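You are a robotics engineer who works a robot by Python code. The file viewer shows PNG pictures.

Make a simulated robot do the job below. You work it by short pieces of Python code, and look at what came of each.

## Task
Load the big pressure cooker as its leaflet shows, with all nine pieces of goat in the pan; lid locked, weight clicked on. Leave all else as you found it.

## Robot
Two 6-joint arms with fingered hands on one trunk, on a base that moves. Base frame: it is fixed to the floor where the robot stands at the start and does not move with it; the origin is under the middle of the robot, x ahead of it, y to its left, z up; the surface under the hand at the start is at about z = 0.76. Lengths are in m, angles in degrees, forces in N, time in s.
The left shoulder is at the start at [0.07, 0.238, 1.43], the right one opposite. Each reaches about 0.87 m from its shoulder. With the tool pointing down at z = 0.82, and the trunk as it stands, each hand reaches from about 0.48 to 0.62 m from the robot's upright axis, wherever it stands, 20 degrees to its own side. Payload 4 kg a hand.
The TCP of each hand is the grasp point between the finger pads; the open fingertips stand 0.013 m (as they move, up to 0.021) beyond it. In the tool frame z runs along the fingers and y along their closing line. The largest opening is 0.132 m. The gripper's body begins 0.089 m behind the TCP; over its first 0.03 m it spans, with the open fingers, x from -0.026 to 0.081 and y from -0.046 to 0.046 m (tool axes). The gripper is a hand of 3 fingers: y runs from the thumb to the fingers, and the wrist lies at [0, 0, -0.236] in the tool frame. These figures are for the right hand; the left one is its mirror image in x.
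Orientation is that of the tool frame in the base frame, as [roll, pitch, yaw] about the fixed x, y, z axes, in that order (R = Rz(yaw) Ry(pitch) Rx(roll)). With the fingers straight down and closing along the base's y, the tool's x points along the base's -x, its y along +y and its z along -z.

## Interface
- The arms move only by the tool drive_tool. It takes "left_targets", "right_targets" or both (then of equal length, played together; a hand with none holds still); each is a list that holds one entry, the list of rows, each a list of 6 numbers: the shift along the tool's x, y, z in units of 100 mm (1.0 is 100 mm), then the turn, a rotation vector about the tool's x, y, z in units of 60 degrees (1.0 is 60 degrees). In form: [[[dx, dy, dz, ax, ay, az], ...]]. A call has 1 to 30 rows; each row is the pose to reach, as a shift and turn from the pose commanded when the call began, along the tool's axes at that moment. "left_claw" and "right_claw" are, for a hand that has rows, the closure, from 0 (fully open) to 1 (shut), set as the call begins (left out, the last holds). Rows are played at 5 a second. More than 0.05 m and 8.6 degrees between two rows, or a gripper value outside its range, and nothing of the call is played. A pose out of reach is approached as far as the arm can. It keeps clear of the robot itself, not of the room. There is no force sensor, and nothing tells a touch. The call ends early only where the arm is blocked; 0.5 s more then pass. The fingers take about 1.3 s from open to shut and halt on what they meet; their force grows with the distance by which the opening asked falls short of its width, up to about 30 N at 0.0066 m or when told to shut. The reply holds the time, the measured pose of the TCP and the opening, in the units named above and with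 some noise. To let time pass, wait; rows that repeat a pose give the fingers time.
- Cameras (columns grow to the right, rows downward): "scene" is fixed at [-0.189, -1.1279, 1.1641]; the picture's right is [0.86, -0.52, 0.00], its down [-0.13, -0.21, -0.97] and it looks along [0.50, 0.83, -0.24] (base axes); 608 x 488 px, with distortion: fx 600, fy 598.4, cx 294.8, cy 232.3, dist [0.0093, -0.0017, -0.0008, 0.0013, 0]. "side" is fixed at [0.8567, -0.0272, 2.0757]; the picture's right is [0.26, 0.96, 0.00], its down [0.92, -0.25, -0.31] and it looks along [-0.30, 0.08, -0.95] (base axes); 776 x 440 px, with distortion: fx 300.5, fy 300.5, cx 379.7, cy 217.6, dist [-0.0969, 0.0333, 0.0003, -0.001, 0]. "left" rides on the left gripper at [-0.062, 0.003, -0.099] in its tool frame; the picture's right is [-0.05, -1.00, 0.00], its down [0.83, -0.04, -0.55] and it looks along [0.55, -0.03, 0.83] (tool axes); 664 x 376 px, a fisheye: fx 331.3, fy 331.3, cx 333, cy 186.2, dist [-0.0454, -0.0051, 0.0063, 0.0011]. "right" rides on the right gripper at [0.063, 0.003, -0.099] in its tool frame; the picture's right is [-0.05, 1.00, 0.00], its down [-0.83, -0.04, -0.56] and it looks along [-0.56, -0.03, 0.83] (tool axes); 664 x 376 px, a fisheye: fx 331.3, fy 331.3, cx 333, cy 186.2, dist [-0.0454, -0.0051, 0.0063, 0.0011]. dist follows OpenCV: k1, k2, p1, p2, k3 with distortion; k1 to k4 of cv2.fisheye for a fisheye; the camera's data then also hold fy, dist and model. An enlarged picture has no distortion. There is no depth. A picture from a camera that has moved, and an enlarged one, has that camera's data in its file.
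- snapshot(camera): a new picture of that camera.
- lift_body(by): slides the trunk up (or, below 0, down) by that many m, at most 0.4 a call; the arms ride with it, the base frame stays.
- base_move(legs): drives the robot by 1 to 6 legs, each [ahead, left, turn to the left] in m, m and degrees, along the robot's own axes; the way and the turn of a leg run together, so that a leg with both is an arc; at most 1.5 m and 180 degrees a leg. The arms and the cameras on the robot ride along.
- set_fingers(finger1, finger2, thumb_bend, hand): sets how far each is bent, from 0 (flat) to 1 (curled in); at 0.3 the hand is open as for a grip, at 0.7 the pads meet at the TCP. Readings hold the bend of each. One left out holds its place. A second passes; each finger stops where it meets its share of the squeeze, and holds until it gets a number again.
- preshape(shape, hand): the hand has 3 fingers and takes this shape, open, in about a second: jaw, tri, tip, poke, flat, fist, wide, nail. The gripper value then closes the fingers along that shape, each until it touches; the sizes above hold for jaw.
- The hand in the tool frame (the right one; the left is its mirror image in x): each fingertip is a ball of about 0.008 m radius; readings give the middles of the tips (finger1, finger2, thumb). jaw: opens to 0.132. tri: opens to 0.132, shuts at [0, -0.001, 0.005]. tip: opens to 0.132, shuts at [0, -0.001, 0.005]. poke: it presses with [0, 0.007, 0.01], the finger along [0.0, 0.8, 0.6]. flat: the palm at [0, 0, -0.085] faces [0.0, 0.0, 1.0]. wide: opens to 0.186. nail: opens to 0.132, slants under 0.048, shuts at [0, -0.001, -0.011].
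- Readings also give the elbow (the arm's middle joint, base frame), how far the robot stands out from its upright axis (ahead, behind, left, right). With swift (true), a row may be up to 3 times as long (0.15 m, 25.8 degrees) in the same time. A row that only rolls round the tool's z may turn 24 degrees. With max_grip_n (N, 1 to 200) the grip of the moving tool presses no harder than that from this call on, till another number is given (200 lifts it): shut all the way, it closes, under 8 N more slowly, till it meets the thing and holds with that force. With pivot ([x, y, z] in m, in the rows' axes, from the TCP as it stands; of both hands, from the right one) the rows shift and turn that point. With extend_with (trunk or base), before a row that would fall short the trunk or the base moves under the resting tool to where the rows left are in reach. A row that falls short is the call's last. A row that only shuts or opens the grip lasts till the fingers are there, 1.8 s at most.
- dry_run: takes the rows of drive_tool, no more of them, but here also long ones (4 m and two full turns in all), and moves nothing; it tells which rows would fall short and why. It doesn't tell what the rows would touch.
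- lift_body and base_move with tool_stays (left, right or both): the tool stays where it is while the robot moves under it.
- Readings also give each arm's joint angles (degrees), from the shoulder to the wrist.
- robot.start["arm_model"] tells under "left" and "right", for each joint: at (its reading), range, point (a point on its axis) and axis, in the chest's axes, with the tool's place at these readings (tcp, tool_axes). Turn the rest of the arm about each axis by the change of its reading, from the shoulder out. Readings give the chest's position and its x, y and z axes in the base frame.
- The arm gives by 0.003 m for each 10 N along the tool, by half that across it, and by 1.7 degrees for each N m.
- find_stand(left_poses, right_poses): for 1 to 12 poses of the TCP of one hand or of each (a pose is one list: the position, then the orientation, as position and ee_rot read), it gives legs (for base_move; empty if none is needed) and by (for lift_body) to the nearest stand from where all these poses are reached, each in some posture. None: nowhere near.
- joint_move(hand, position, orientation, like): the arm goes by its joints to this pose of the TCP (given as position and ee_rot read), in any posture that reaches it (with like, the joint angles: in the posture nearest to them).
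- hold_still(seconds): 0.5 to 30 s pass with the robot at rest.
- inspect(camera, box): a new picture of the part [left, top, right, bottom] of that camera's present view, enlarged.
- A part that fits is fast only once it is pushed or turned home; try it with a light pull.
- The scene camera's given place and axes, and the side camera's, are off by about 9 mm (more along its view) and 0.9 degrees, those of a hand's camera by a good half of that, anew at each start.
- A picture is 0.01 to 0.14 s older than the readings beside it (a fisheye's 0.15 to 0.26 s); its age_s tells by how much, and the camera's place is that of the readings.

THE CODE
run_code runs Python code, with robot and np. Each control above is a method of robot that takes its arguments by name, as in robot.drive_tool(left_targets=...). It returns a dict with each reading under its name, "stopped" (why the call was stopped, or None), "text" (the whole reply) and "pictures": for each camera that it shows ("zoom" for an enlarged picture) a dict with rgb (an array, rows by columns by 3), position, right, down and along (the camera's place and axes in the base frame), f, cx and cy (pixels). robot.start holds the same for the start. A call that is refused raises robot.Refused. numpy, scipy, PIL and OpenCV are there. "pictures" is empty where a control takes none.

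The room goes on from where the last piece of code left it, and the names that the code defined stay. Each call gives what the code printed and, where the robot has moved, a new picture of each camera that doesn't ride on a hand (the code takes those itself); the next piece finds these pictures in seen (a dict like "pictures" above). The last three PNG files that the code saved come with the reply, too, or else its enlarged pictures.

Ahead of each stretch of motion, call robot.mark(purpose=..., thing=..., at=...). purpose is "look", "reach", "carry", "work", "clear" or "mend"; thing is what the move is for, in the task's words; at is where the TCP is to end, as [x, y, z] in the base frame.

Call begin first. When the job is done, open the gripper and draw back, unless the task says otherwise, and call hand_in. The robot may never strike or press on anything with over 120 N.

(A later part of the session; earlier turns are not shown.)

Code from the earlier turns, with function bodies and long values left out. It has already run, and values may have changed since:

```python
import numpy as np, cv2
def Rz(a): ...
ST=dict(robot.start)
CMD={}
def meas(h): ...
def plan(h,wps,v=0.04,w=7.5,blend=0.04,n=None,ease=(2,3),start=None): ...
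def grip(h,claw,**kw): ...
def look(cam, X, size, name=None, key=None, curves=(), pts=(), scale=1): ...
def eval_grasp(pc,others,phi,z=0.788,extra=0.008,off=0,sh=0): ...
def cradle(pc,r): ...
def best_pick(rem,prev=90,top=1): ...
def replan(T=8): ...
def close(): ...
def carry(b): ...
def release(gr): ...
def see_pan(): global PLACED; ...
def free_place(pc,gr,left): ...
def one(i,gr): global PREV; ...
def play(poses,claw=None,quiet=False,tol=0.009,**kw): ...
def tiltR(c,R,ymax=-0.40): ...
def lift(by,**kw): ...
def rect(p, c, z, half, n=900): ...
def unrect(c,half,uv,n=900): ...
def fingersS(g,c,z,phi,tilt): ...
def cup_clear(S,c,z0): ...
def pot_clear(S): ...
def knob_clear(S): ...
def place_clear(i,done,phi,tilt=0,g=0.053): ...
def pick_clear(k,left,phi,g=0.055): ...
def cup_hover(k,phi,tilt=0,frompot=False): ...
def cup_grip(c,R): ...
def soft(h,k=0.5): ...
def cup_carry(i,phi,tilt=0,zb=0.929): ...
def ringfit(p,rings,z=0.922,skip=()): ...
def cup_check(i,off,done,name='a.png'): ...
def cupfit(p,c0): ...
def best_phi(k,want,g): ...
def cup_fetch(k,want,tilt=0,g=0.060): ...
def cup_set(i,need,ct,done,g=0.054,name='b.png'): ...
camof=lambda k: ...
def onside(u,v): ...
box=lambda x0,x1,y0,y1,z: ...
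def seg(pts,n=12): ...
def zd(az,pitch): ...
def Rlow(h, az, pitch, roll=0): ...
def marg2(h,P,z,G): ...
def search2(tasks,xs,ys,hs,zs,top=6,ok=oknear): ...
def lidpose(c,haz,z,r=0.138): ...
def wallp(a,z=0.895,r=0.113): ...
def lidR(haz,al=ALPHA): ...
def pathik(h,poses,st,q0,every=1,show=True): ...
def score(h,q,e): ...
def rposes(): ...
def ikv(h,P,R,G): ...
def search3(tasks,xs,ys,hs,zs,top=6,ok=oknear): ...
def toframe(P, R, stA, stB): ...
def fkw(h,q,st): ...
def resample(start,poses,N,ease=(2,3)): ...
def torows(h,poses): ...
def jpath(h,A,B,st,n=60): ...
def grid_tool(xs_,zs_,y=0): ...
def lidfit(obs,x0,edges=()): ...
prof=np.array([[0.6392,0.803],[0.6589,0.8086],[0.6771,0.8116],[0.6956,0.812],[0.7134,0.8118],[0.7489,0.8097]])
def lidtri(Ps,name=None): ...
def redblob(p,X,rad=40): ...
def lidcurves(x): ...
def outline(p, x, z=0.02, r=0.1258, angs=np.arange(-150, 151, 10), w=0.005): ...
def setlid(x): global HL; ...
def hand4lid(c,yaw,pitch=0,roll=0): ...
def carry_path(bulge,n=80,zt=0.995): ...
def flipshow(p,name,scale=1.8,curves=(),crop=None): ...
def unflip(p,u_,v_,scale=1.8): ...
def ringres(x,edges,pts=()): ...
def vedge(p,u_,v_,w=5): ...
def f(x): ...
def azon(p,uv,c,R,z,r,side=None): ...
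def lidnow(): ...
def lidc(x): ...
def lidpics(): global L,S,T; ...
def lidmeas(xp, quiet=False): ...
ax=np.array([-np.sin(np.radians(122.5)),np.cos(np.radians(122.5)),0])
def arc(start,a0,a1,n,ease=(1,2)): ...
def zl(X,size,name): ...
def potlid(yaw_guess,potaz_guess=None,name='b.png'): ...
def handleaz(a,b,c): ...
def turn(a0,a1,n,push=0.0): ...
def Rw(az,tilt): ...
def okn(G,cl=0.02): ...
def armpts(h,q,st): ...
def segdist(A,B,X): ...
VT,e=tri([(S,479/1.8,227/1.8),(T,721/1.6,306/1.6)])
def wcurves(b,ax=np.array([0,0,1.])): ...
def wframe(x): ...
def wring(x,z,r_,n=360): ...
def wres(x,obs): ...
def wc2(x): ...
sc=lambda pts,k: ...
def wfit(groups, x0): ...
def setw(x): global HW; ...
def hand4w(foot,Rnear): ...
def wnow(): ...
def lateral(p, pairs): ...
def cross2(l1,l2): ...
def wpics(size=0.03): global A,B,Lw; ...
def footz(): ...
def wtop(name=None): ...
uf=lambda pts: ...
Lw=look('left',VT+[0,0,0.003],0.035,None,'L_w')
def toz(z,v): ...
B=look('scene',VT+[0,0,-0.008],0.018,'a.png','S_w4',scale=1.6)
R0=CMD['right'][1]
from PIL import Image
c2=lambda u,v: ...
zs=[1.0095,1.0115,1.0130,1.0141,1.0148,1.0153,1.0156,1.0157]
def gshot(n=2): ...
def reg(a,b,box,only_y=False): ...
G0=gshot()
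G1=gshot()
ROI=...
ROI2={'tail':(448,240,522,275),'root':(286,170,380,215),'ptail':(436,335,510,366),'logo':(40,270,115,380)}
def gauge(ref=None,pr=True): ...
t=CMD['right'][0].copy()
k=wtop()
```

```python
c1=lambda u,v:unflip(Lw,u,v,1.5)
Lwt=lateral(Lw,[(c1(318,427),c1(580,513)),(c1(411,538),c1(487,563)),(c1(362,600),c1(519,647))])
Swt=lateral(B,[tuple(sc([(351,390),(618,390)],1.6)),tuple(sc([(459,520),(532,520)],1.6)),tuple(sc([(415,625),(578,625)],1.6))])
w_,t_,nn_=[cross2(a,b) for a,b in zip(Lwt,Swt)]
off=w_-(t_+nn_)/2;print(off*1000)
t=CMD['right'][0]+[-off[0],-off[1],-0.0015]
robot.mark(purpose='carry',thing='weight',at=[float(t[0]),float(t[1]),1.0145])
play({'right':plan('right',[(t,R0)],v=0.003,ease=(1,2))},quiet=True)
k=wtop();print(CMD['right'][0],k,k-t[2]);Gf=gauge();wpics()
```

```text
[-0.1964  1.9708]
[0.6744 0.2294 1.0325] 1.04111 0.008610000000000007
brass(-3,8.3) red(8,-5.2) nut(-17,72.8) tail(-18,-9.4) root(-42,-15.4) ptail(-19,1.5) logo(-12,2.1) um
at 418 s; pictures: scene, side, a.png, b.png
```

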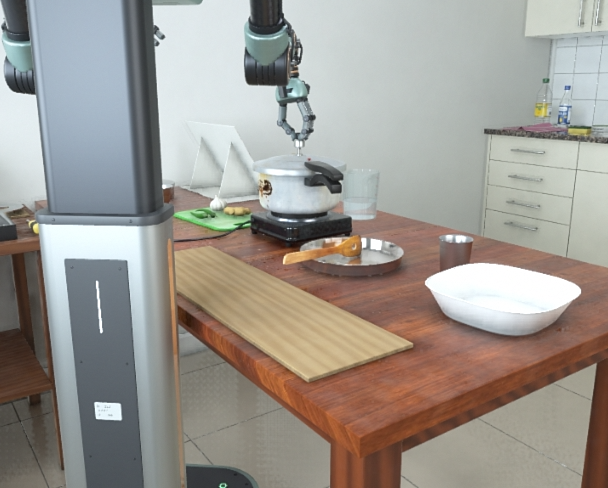

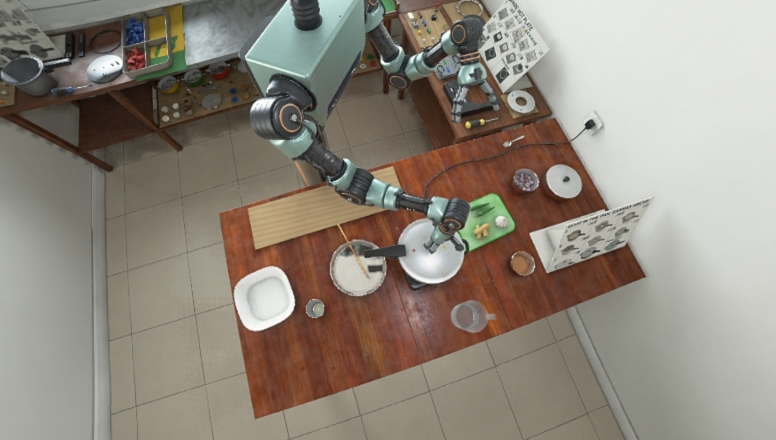

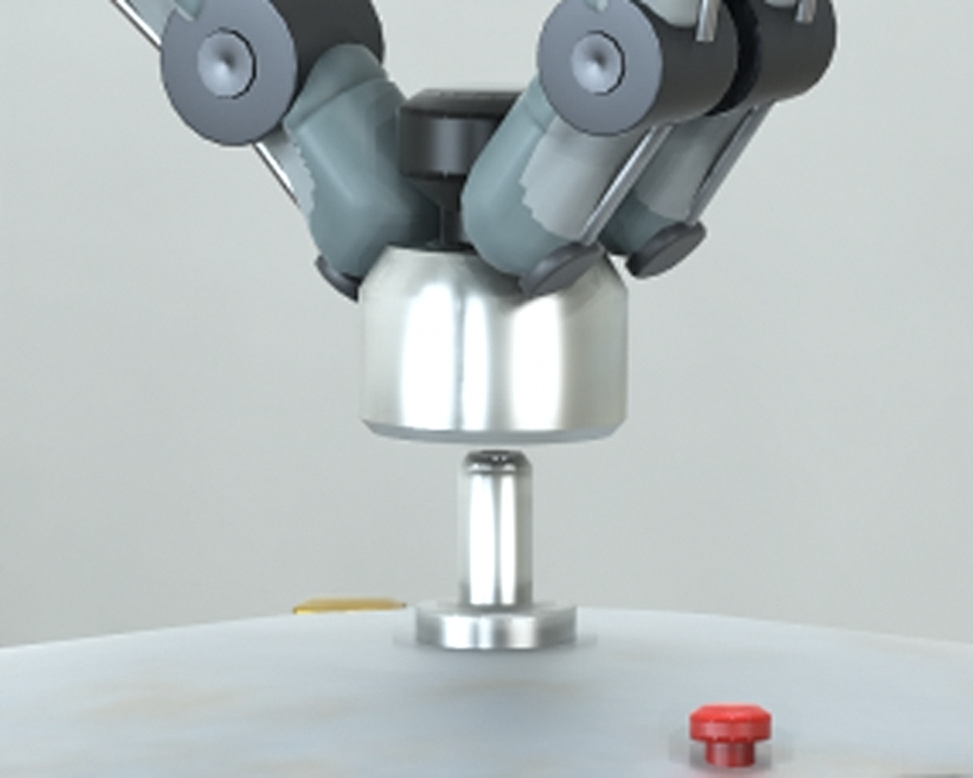

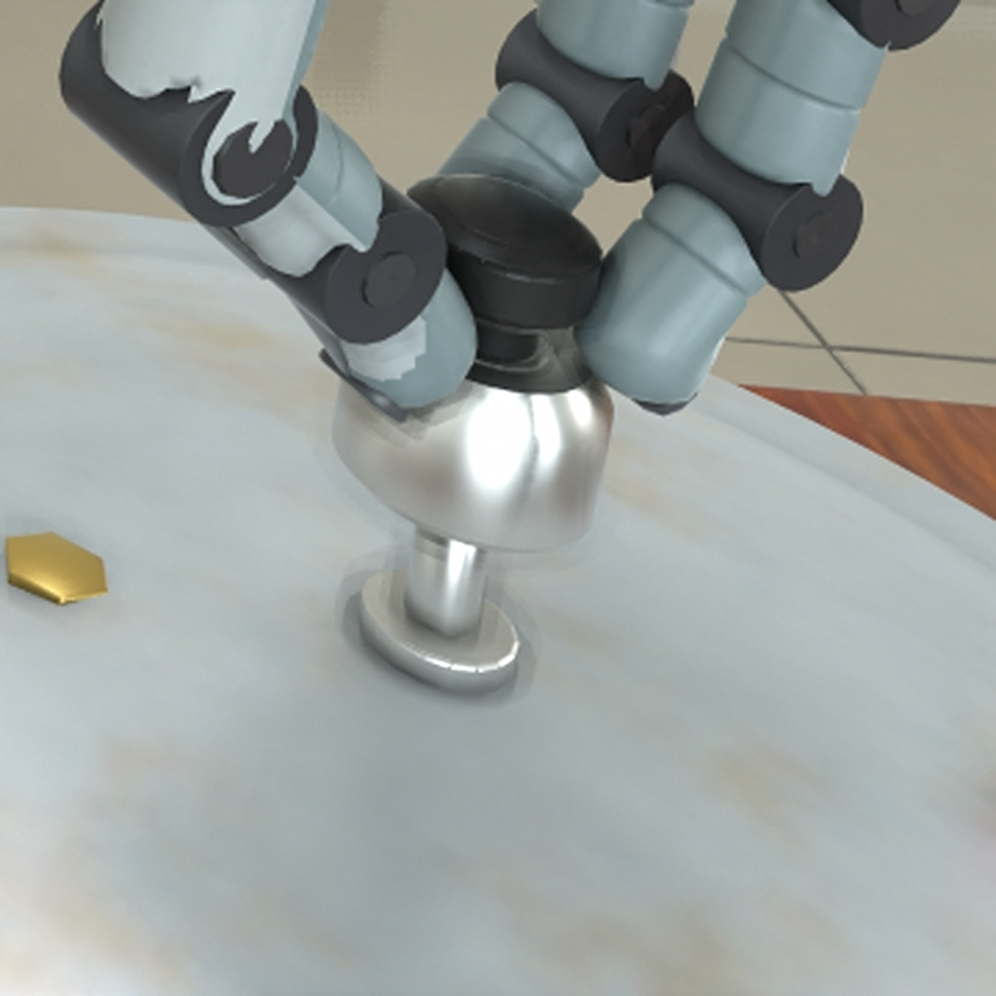

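```python
def reg2(a,b,box,d0):
    l,t_,r,bt=box;dx,dy=int(round(d0[0])),int(round(d0[1]))
    b2=cv2.warpAffine(b,np.float32([[1,0,dx],[0,1,dy]]),b.shape[::-1],flags=cv2.INTER_NEAREST|cv2.WARP_INVERSE_MAP,borderMode=cv2.BORDER_REPLICATE)
    return reg(a,b2,box)+[dx,dy]
RF={'knob':[int(x/1.6) for x in (405,75,500,135)],'fing':[int(x/1.6) for x in (555,18,645,108)],'thumb':[int(x/1.6) for x in (175,15,280,120)],'body':[int(x/1.6) for x in (600,330,645,400)]}
kf=1.04111;LOG=[]
def state(tag=''):
    k_=wtop();g=gauge(Gf);dy=(kf-k_)*5650
    o={n_r:reg2(Gf['vent'],g['vent'],b,(0,dy))*[1,-1]/5.65*1000 for n_r,b in RF.items()}
    print(tag,'cmd %.4f knob %.5f  knob-cmd %.4f | knob x %.0f body x %.0f | finger-knob z %.0f thumb-knob z %.0f um'%(CMD['right'][0][2],k_,k_-CMD['right'][0][2],o['knob'][0],o['body'][0],o['fing'][1]-o['knob'][1],o['thumb'][1]-o['knob'][1]))
    LOG.append((CMD['right'][0][2],k_,g,o));return k_
t=CMD['right'][0]+[0.0001,-0.0004,0];t[2]=1.0152
play({'right':plan('right',[(t,R0)],v=0.003,ease=(1,3))},quiet=True,tol=0.015)
k=state('over seat')
wpics()
```

```text
brass(37,-43.7) red(11,-56.5) nut(12,-47.1) tail(9,-8.1) root(-10,-22.5) ptail(2,27.5) logo(7,1.5) um
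over seat cmd 1.0152 knob 1.03869  knob-cmd 0.0235 | knob x 393 body x 410 | finger-knob z -546 thumb-knob z -161 um
at 419 s; pictures: scene, side, a.png, b.png
```

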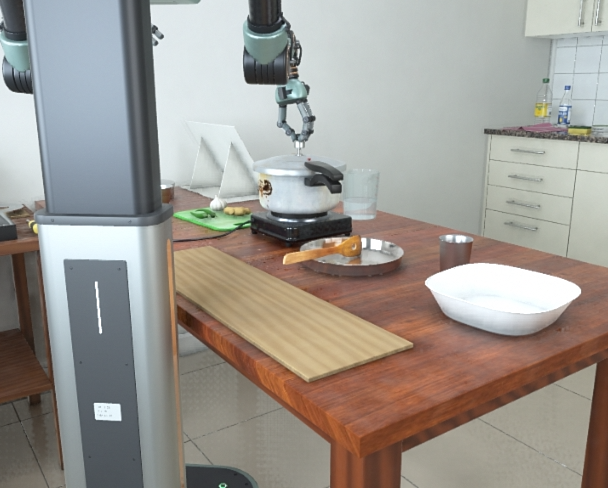

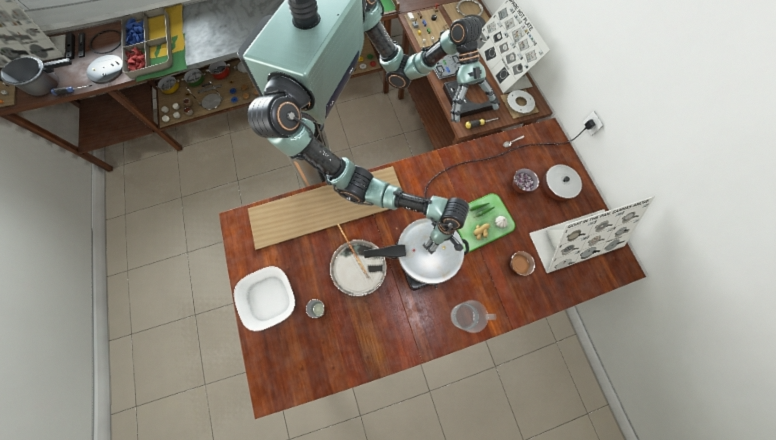

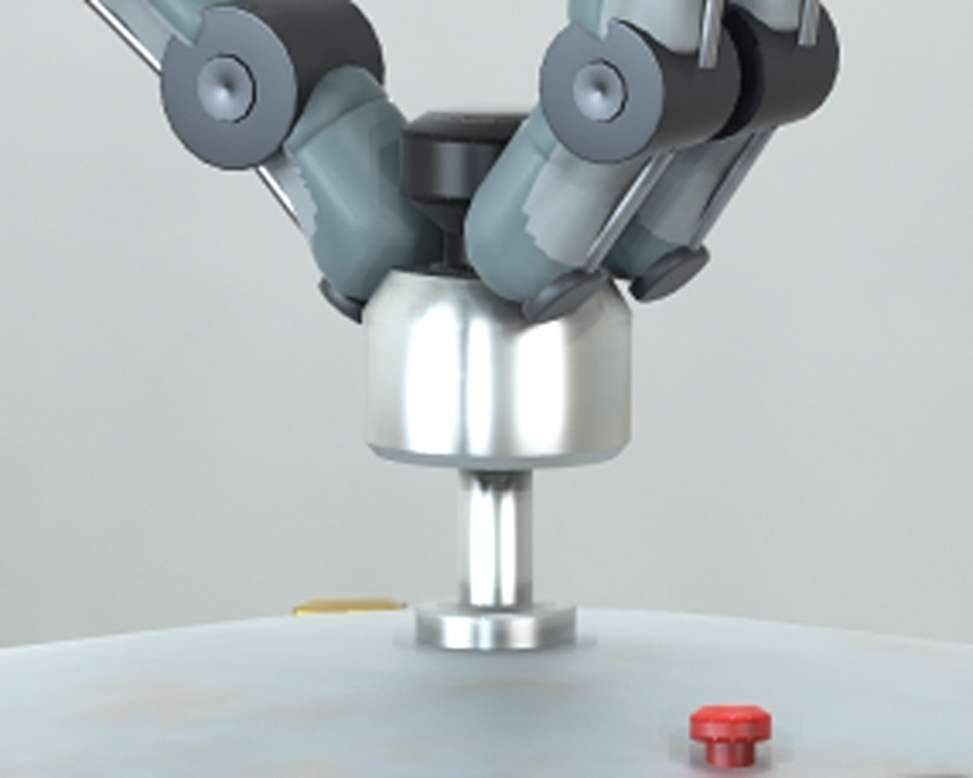

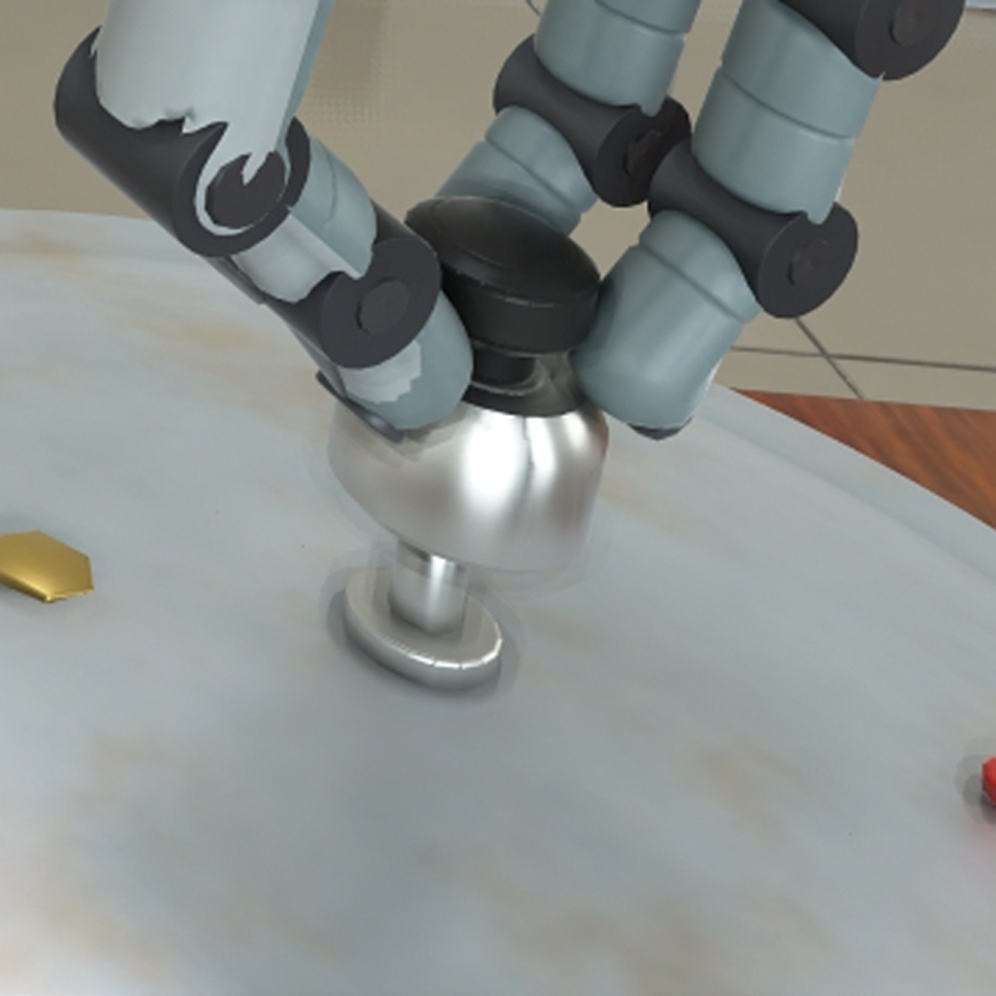

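```python
t=CMD['right'][0].copy();t[2]=1.0322
robot.mark(purpose='mend',thing='weight',at=[float(x) for x in t])
play({'right':plan('right',[(t,R0)],v=0.004,ease=(1,3))},quiet=True,tol=0.015)
k=state('above');print(CMD['right'][0],meas('right')[0])
wpics()
```

```text
brass(-3,-2.4) red(9,8.4) nut(13,2.7) tail(8,9.8) root(9,11.6) ptail(9,1.7) logo(14,10.4) um
above cmd 1.0322 knob 1.04064  knob-cmd 0.0084 | knob x 548 body x 407 | finger-knob z -145 thumb-knob z 38 um
[0.6745 0.229  1.0322] [0.6746 0.2301 1.0327]
at 421 s; pictures: scene, side, a.png, b.png
```

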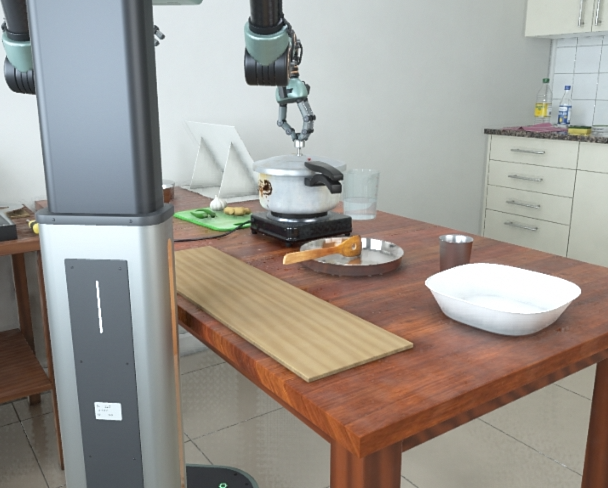

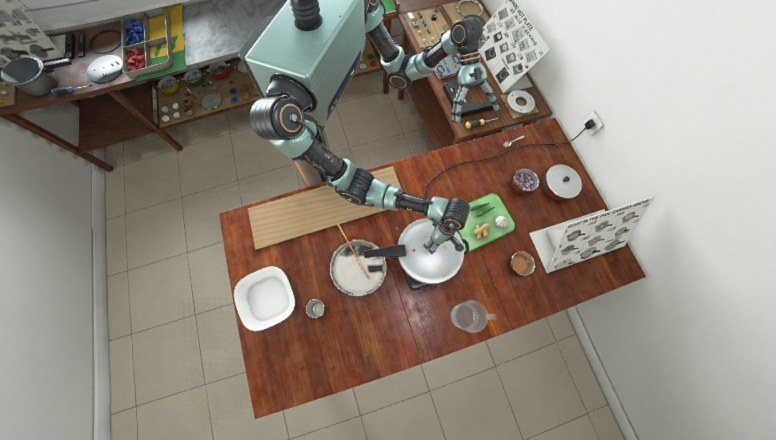

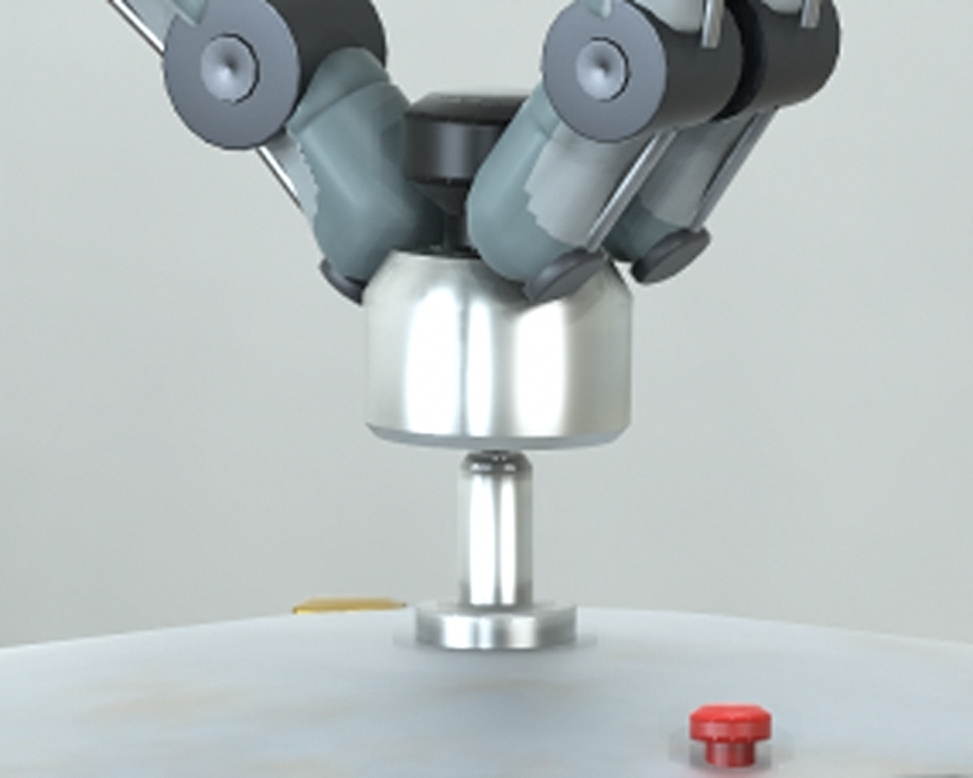

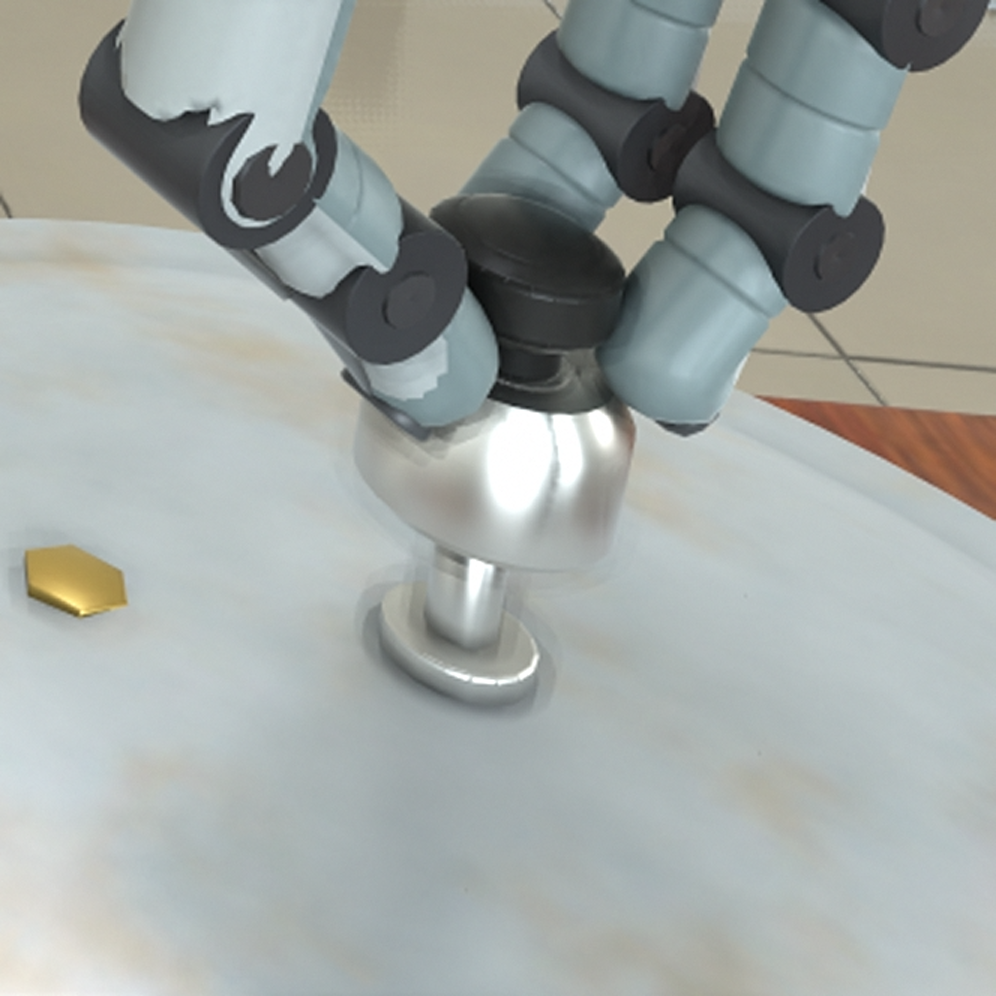

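```python
p=CMD['right'][0].copy();q=p+[0.0001,0.0011,0]
robot.mark(purpose='carry',thing='weight',at=[float(q[0]),float(q[1]),1.0145])
rows=[q+[0,0,-dz] for dz in (0,0.0004,0.001,0.0018,0.0028,0.004,0.0052)]
play({'right':[(x,R0) for x in rows]},quiet=True,tol=0.015)
k=state('entering')
if k-CMD['right'][0][2]<0.0098:
    t=CMD['right'][0].copy();t[2]=1.0152
    play({'right':plan('right',[(t,R0)],v=0.003,ease=(1,3))},quiet=True,tol=0.015)
    k=state('over seat')
wpics()
```

```text
brass(-6,-3.5) red(-1,6.4) nut(16,-22.3) tail(8,11.2) root(33,-7.6) ptail(9,0.3) logo(15,9.3) um
entering cmd 1.0270 knob 1.03591  knob-cmd 0.0089 | knob x 946 body x 789 | finger-knob z -239 thumb-knob z 67 um
brass(-8,-8.2) red(-9,6.3) nut(21,-78.2) tail(8,8.3) root(44,14.4) ptail(8,-0.7) logo(16,7.1) um
over seat cmd 1.0152 knob 1.02436  knob-cmd 0.0092 | knob x 492 body x 329 | finger-knob z -423 thumb-knob z 151 um
at 424 s; pictures: scene, side, a.png, b.png
```

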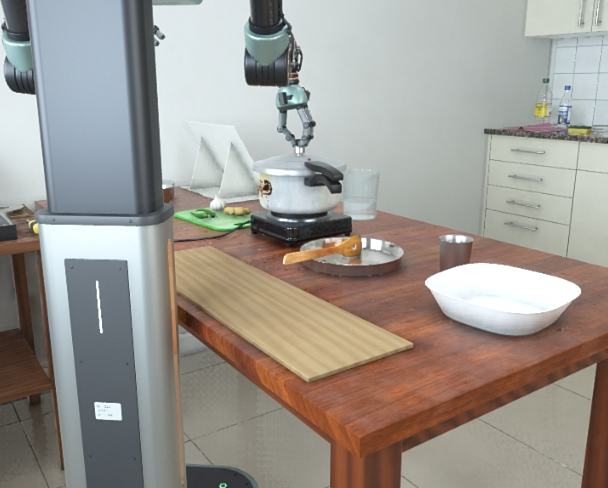

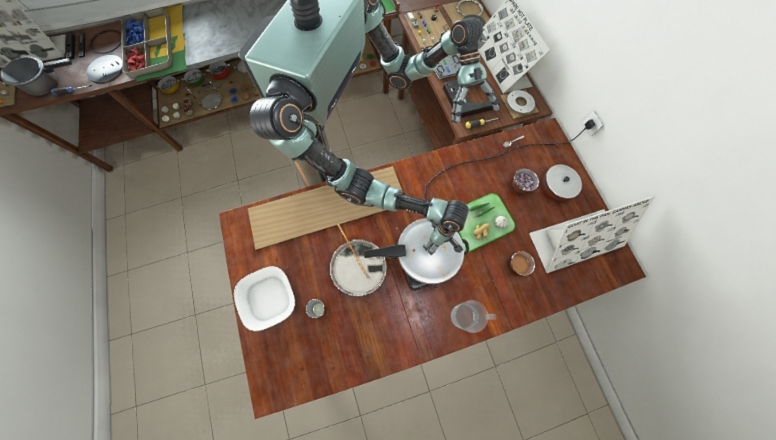

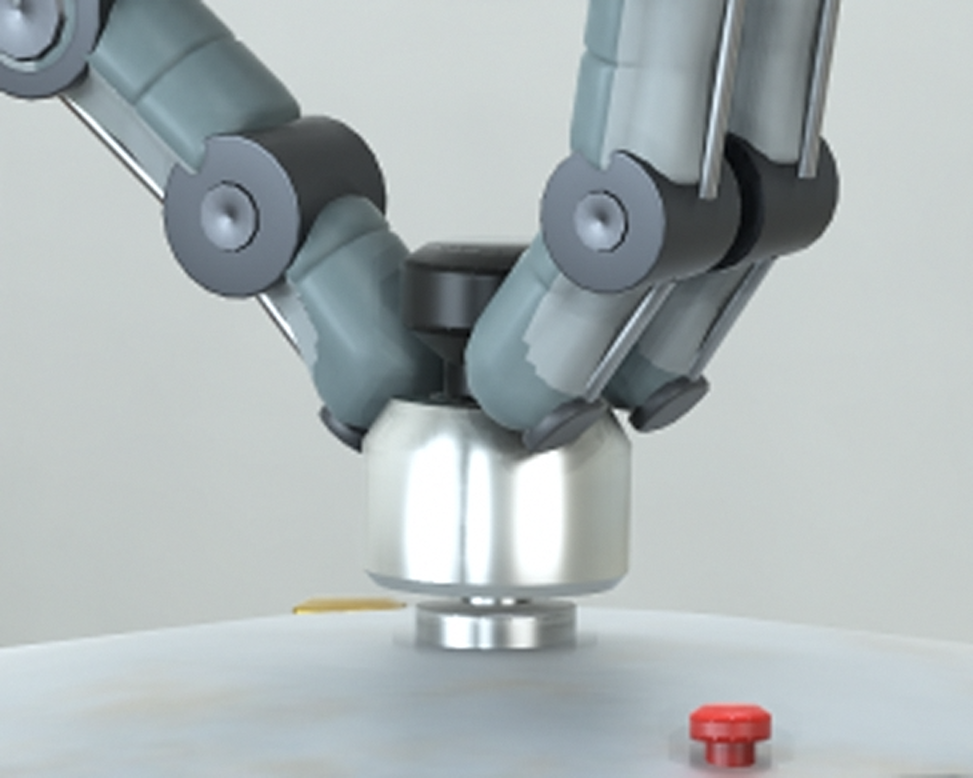

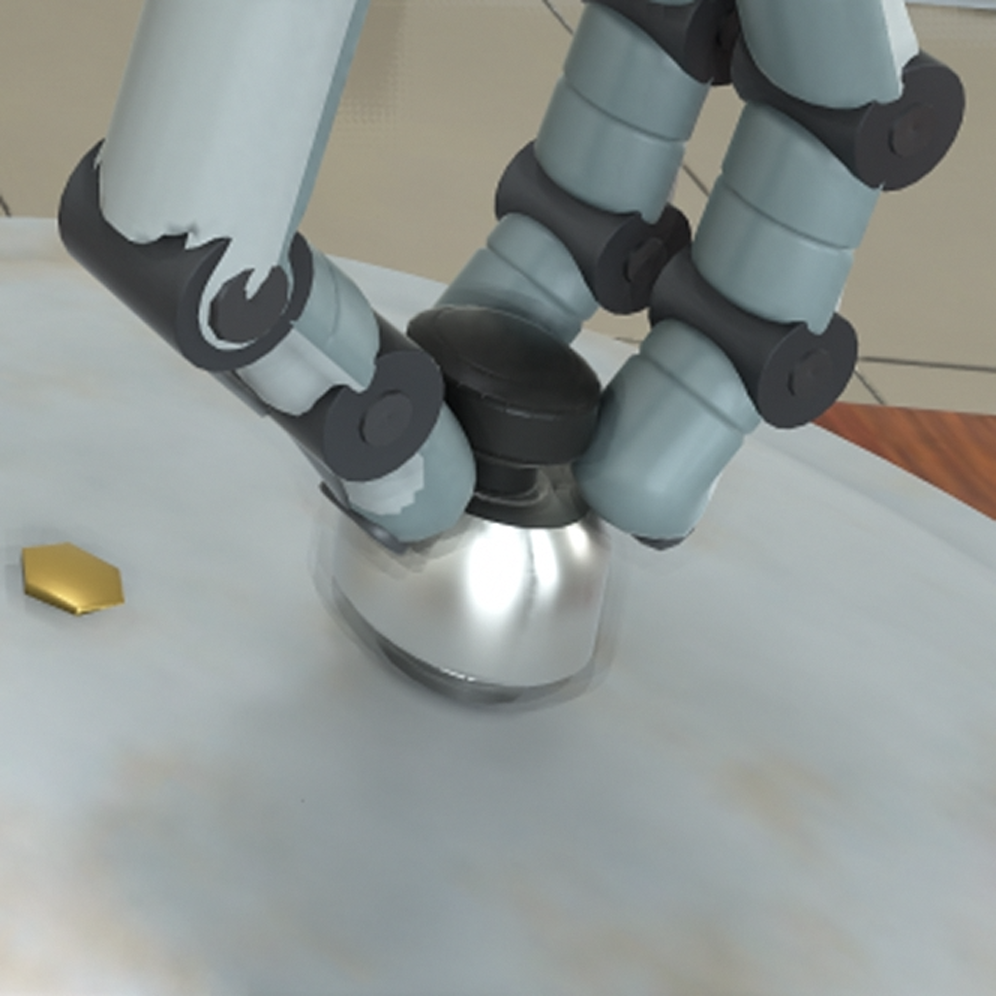

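```python
t=CMD['right'][0].copy()
robot.mark(purpose='work',thing='weight',at=[float(t[0]),float(t[1]),1.0060])
def stepz(z,v=0.002,tag=''):
    t=CMD['right'][0].copy();t[2]=z
    play({'right':plan('right',[(t,R0)],v=v,ease=(1,2))},quiet=True,tol=0.015);return state(tag)
for z in (1.0138,1.0120,1.0095,1.0055): stepz(z)
wpics()
```

```text
brass(-5,-9.3) red(-10,4.6) nut(21,-78.5) tail(10,4.4) root(52,20.7) ptail(9,-1.0) logo(15,7.4) um
 cmd 1.0138 knob 1.02394  knob-cmd 0.0101 | knob x 547 body x 371 | finger-knob z -450 thumb-knob z 131 um
brass(9,-8.9) red(-12,4.0) nut(24,-65.7) tail(9,2.4) root(60,34.4) ptail(8,-0.3) logo(16,7.9) um
 cmd 1.0120 knob 1.02300  knob-cmd 0.0110 | knob x 550 body x 389 | finger-knob z -451 thumb-knob z 89 um
brass(16,-15.8) red(-15,-23.8) nut(24,-72.0) tail(2,0.0) root(37,46.4) ptail(8,0.3) logo(16,6.6) um
 cmd 1.0095 knob 1.02299  knob-cmd 0.0135 | knob x 528 body x 380 | finger-knob z -543 thumb-knob z -5 um
brass(34,-26.9) red(-14,-18.4) nut(21,-81.7) tail(-7,3.8) root(54,24.0) ptail(-2,26.3) logo(13,6.8) um
 cmd 1.0055 knob 1.02297  knob-cmd 0.0175 | knob x 499 body x 380 | finger-knob z -628 thumb-knob z -114 um
at 427 s; pictures: scene, side, a.png, b.png
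```

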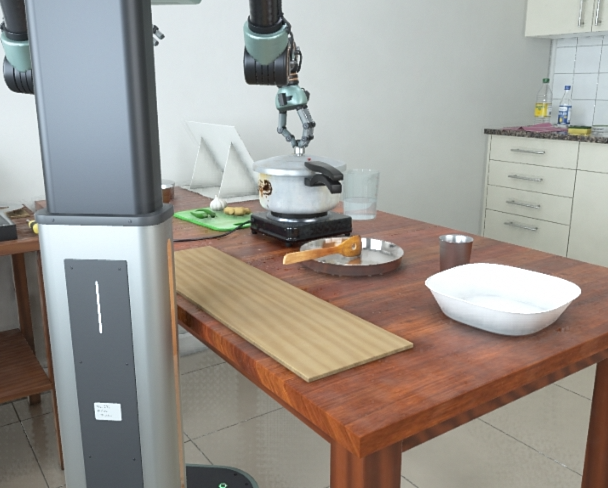

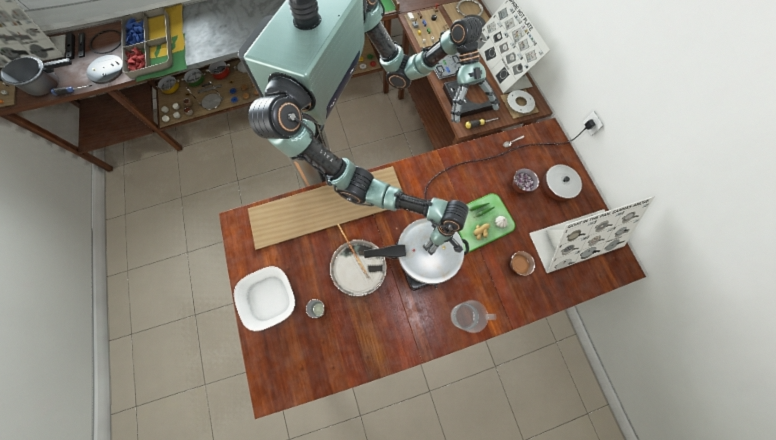

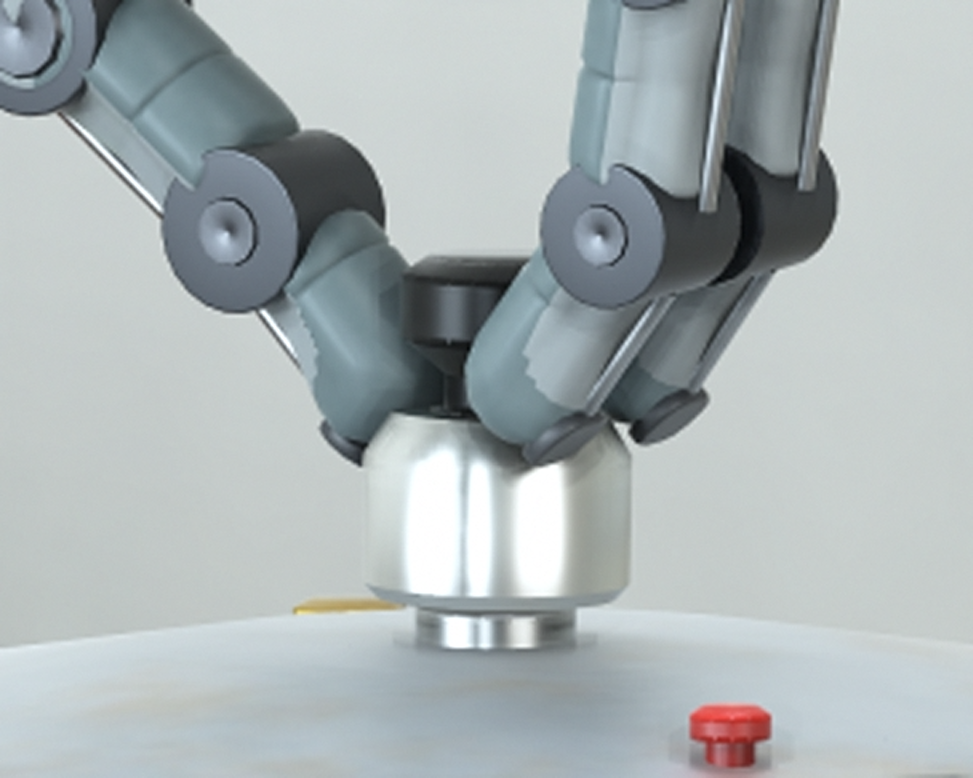

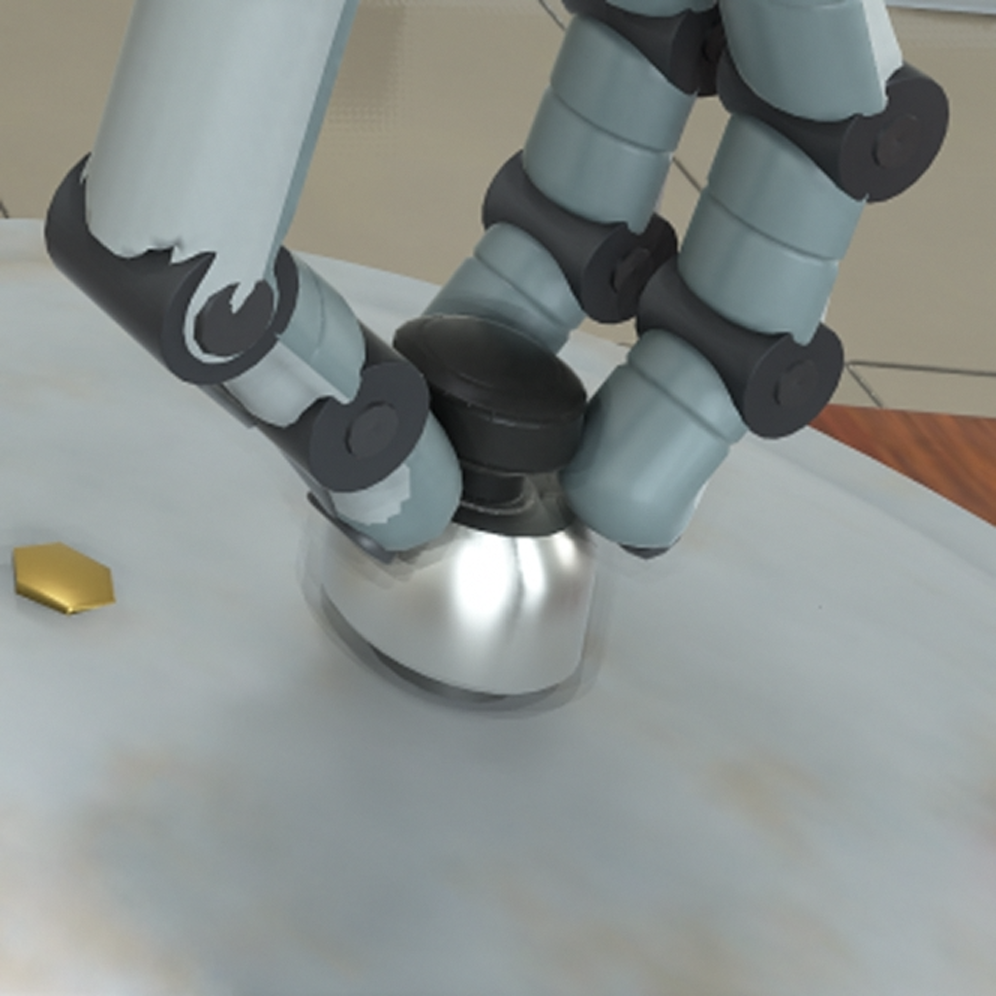

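```python
print(ST['right'] if 'right' in ST else list(ST)[:30])
t=CMD['right'][0].copy()
robot.mark(purpose='work',thing='weight',at=[float(t[0]),float(t[1]),1.0215])
stepz(1.0122,0.002,'eased')
r=grip('right',1-0.032/0.186,quiet=True,tol=0.015)
print(r['text'][:900])
print('knob',wtop())
wpics()
```

```text
['stopped', 'text', 'time_s', 'left_position', 'left_ee_rot', 'left_finger_gap', 'left_shape', 'left_bend', 'left_fingertips', 'left_joint angles', 'left_elbow', 'right_position', 'right_ee_rot', 'right_finger_gap', 'right_shape', 'right_bend', 'right_fingertips', 'right_joint angles', 'right_elbow', 'trunk travel left (down, up)', 'robot x, y, heading', 'stands out', 'chest position', 'chest axes', 'pictures', 'arm_model', "left joints allow a turn about the tool's z of", 'taken', "right joints allow a turn about the tool's z of", 'right hand out of reach, approached as far as the arm can']
brass(7,-10.5) red(-20,2.9) nut(21,-65.3) tail(-11,11.9) root(49,32.8) ptail(-4,2.4) logo(10,13.4) um
eased cmd 1.0122 knob 1.02299  knob-cmd 0.0108 | knob x 438 body x 366 | finger-knob z -443 thumb-knob z -13 um
time_s: 429.1
left_position: [0.342, 0.4408, 1.2784]
left_ee_rot: [180.0, -45.0, 5.1]
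left_finger_gap: 0.1316
left_shape: jaw
left_bend: [0.3, 0.3, 0.3]
left_fingertips: [[-0.0118, 0.0731, 0.0054], [0.0118, 0.0739, 0.0057], [0.0003, -0.0751, 0.0049]]
left_joint angles: [21.6, 6.9, 0.0, 126.9, 40.4, -108.1, -110.9]
left_elbow: [0.04, 0.2826, 1.1961]
right_position: [0.6747, 0.2304, 1.0123]
right_ee_rot: [170.6, -2.7, 25.7]
right_finger_gap: 0.0325
right_shape: wide
right_bend: [0.6, 0.6, 0.6]
right_fingertips: [[0.0118, 0.0248, 0.0051], [-0.0117, 0.0235, 0.0047], [-0.0001, -0.0262, 0.0038]]
right_joint angles: [28.0, -2.4, 0.0, 73.9, -12.1, -103.5, 115.5]
right_elbow: [0.4566, 0.0016, 1.2124]
right joints allow a turn about the tool's z of: [50.0, -280.0]
trunk travel left (down, up): [-0.926, 0.014]
robot x, y, heading: [0.1295, -0.0555, 52.9]
stands out: [0.642, 0.26, 0.329, 0.317]
ches
knob 1.02297
at 429 s; pictures: scene, side, a.png, b.png
```

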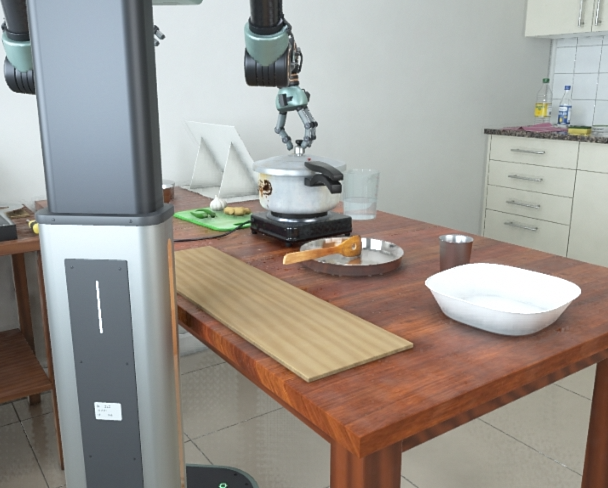

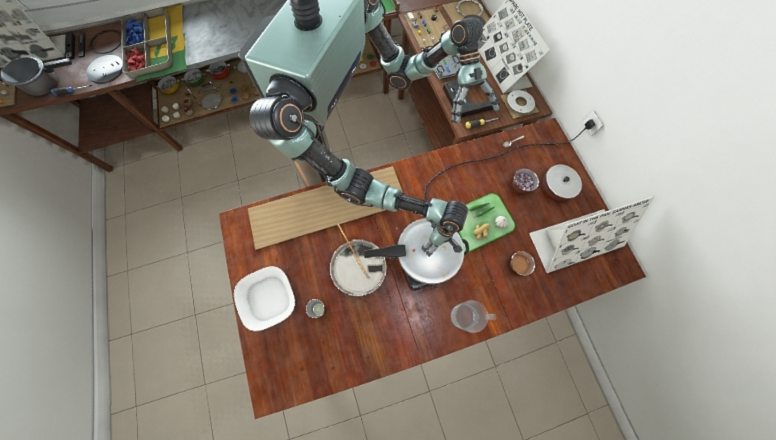

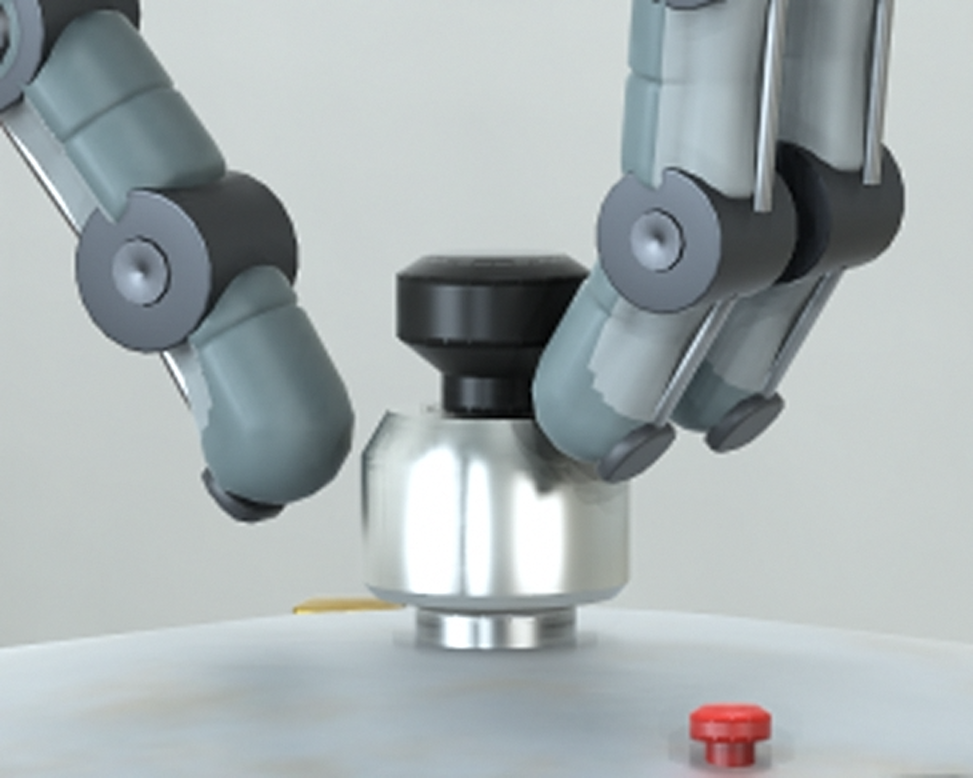

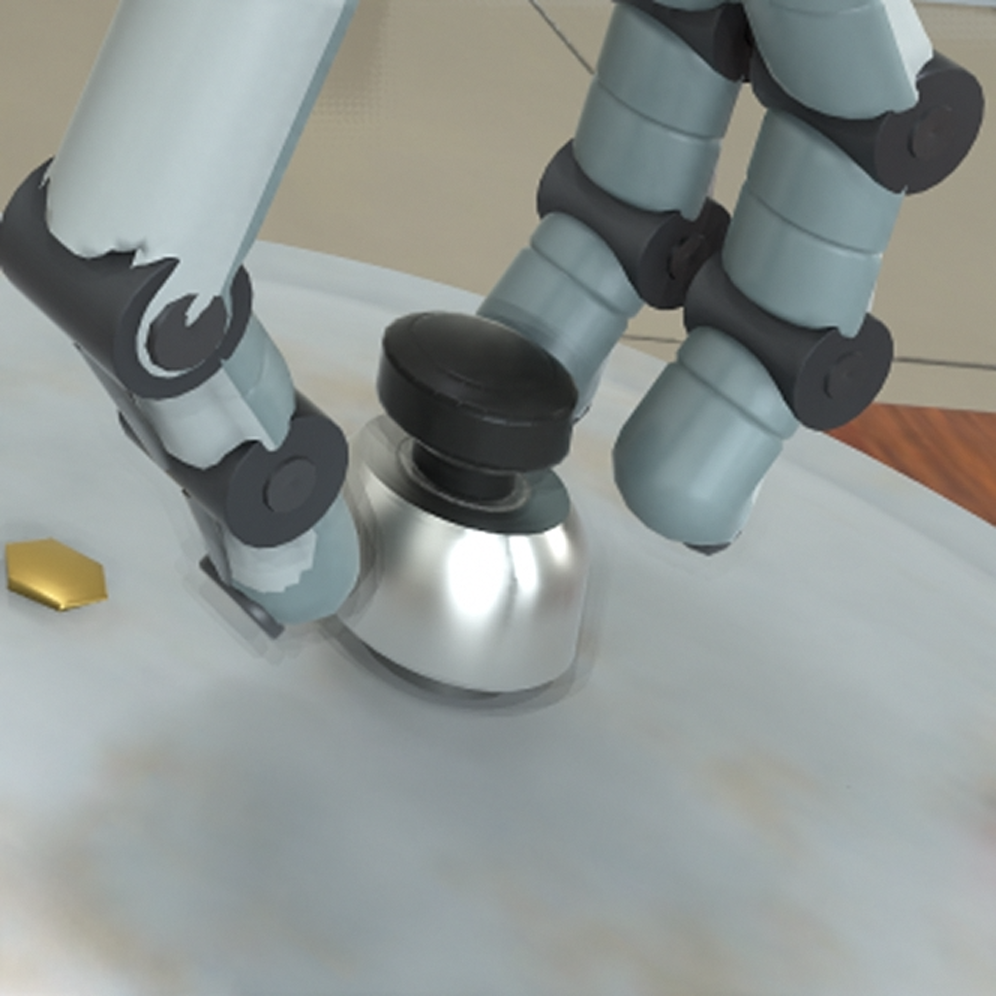

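```python
Gr=gshot(4)
import matplotlib
matplotlib.use('Agg')
import matplotlib.pyplot as plt
fig,ax=plt.subplots(3,2,figsize=(14,10))
def prof(g,v0,v1): return g[int(v0/1.6):int(v1/1.6)].mean(0)
for i,(nm,g,v0,v1,e1,e2) in enumerate((('body',Gr['vent'],520,570,361,628),('tube',Gf['vent'],500,570,459,532),('nut',Gr['vent'],622,640,415,578))):
    p_=prof(g,v0,v1);x=(np.arange(len(p_))+.5)*1.6-.5
    for j,e in enumerate((e1,e2)):
        m=abs(x-e)<16;ax[i,j].plot(x[m],p_[m],'.-');ax[i,j].set_title(nm);ax[i,j].grid()
plt.tight_layout();plt.savefig('c.png',dpi=80)
def edges(g,v0,v1,e1,e2,w=6):
    p_=prof(g,v0,v1);d=np.abs(np.gradient(p_));x=(np.arange(len(p_))+.5)*1.6-.5;o=[]
    for e in (e1,e2):
        m=abs(x-e)<w;ww=d[m]**2;o.append((x[m]*ww).sum()/ww.sum())
    return np.round(o,2),round(np.mean(o),2)
print('body',edges(Gr['vent'],520,570,361,628));print('tube',edges(Gf['vent'],500,570,459,532));print('nut',edges(Gr['vent'],622,640,415,578));print('knob L',edges(Gr['vent'],290,330,396,396))
look('side',VT,0.05,'a.png','D_w',scale=1.5);
```

```text
Traceback (most recent call last):
  File "code186", line 2, in <module>
    import matplotlib
ModuleNotFoundError: No module named 'matplotlib'
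at 429 s; pictures: 1043_zoom.png, 1044_zoom.png, 1045_zoom.png
```

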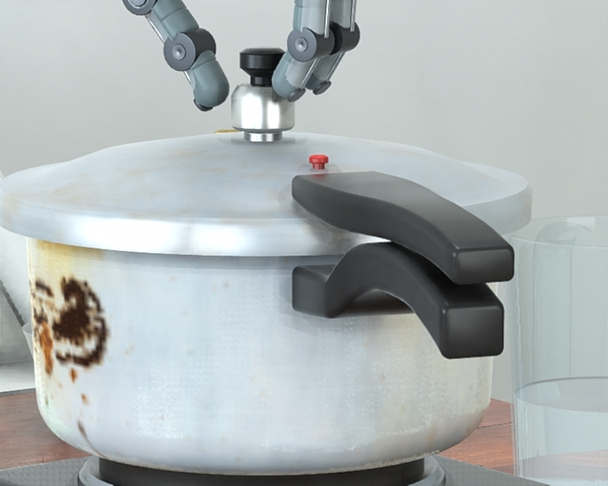

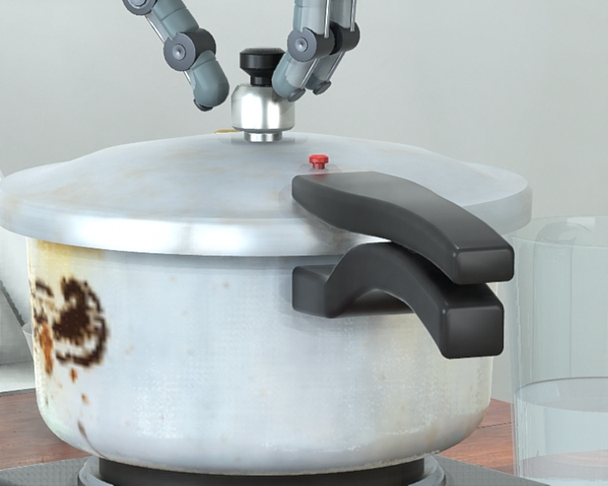

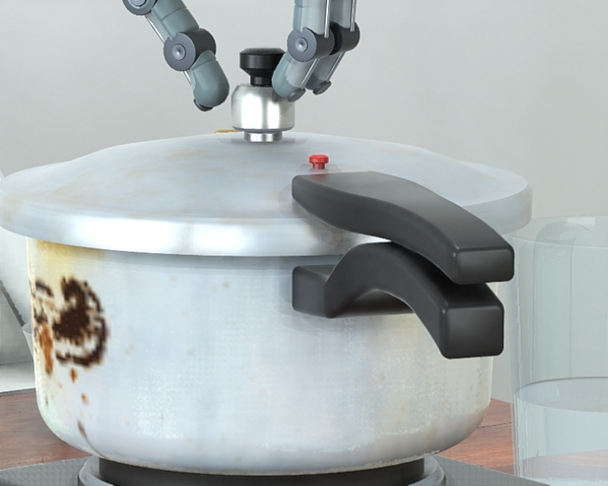

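```python
def prof(g,v0,v1): return g[int(v0/1.6):int(v1/1.6)].mean(0)
def edges(g,v0,v1,e1,e2,w=6):
    p_=prof(g,v0,v1);d=np.abs(np.gradient(p_));x=(np.arange(len(p_))+.5)*1.6-.5;o=[]
    for e in (e1,e2):
        m=abs(x-e)<w;ww=d[m]**2;o.append((x[m]*ww).sum()/ww.sum())
    return np.round(o,2),round(np.mean(o),2)
print('body',edges(Gr['vent'],520,570,361,628));print('body pressed',edges(LOG[-2][2]['vent'],520,570,365,631));print('tube',edges(Gf['vent'],500,570,459,532));print('nut',edges(Gr['vent'],622,640,415,578));print('knob L',edges(Gr['vent'],290,330,396,396))
def stretch(g,box,s=4):
    l,t_,r,b=[int(x/1.6) for x in box];c=np.clip((g[t_:b,l:r]-120)*2.2,0,255).astype(np.uint8);return cv2.resize(c,None,fx=s,fy=s,interpolation=cv2.INTER_CUBIC)
Image.fromarray(np.vstack([stretch(Gr['vent'],(320,480,680,670)),stretch(Gf['vent'],(320,480,680,670))])).save('c.png')
look('side',VT,0.05,'a.png','D_w',scale=1.5)
Lw=look('left',VT+[0,0,0.003],0.025,None,'L_w');flipshow(Lw,'b.png',1.5)
```

```text
body (array([362.18, 628.84]), np.float64(495.51))
body pressed (array([364.85, 630.49]), np.float64(497.67))
tube (array([457.65, 531.92]), np.float64(494.79))
nut (array([415.82, 575.22]), np.float64(495.52))
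knob L (array([396.36, 396.36]), np.float64(396.36))
at 429 s; pictures: c.png, a.png, b.png
```

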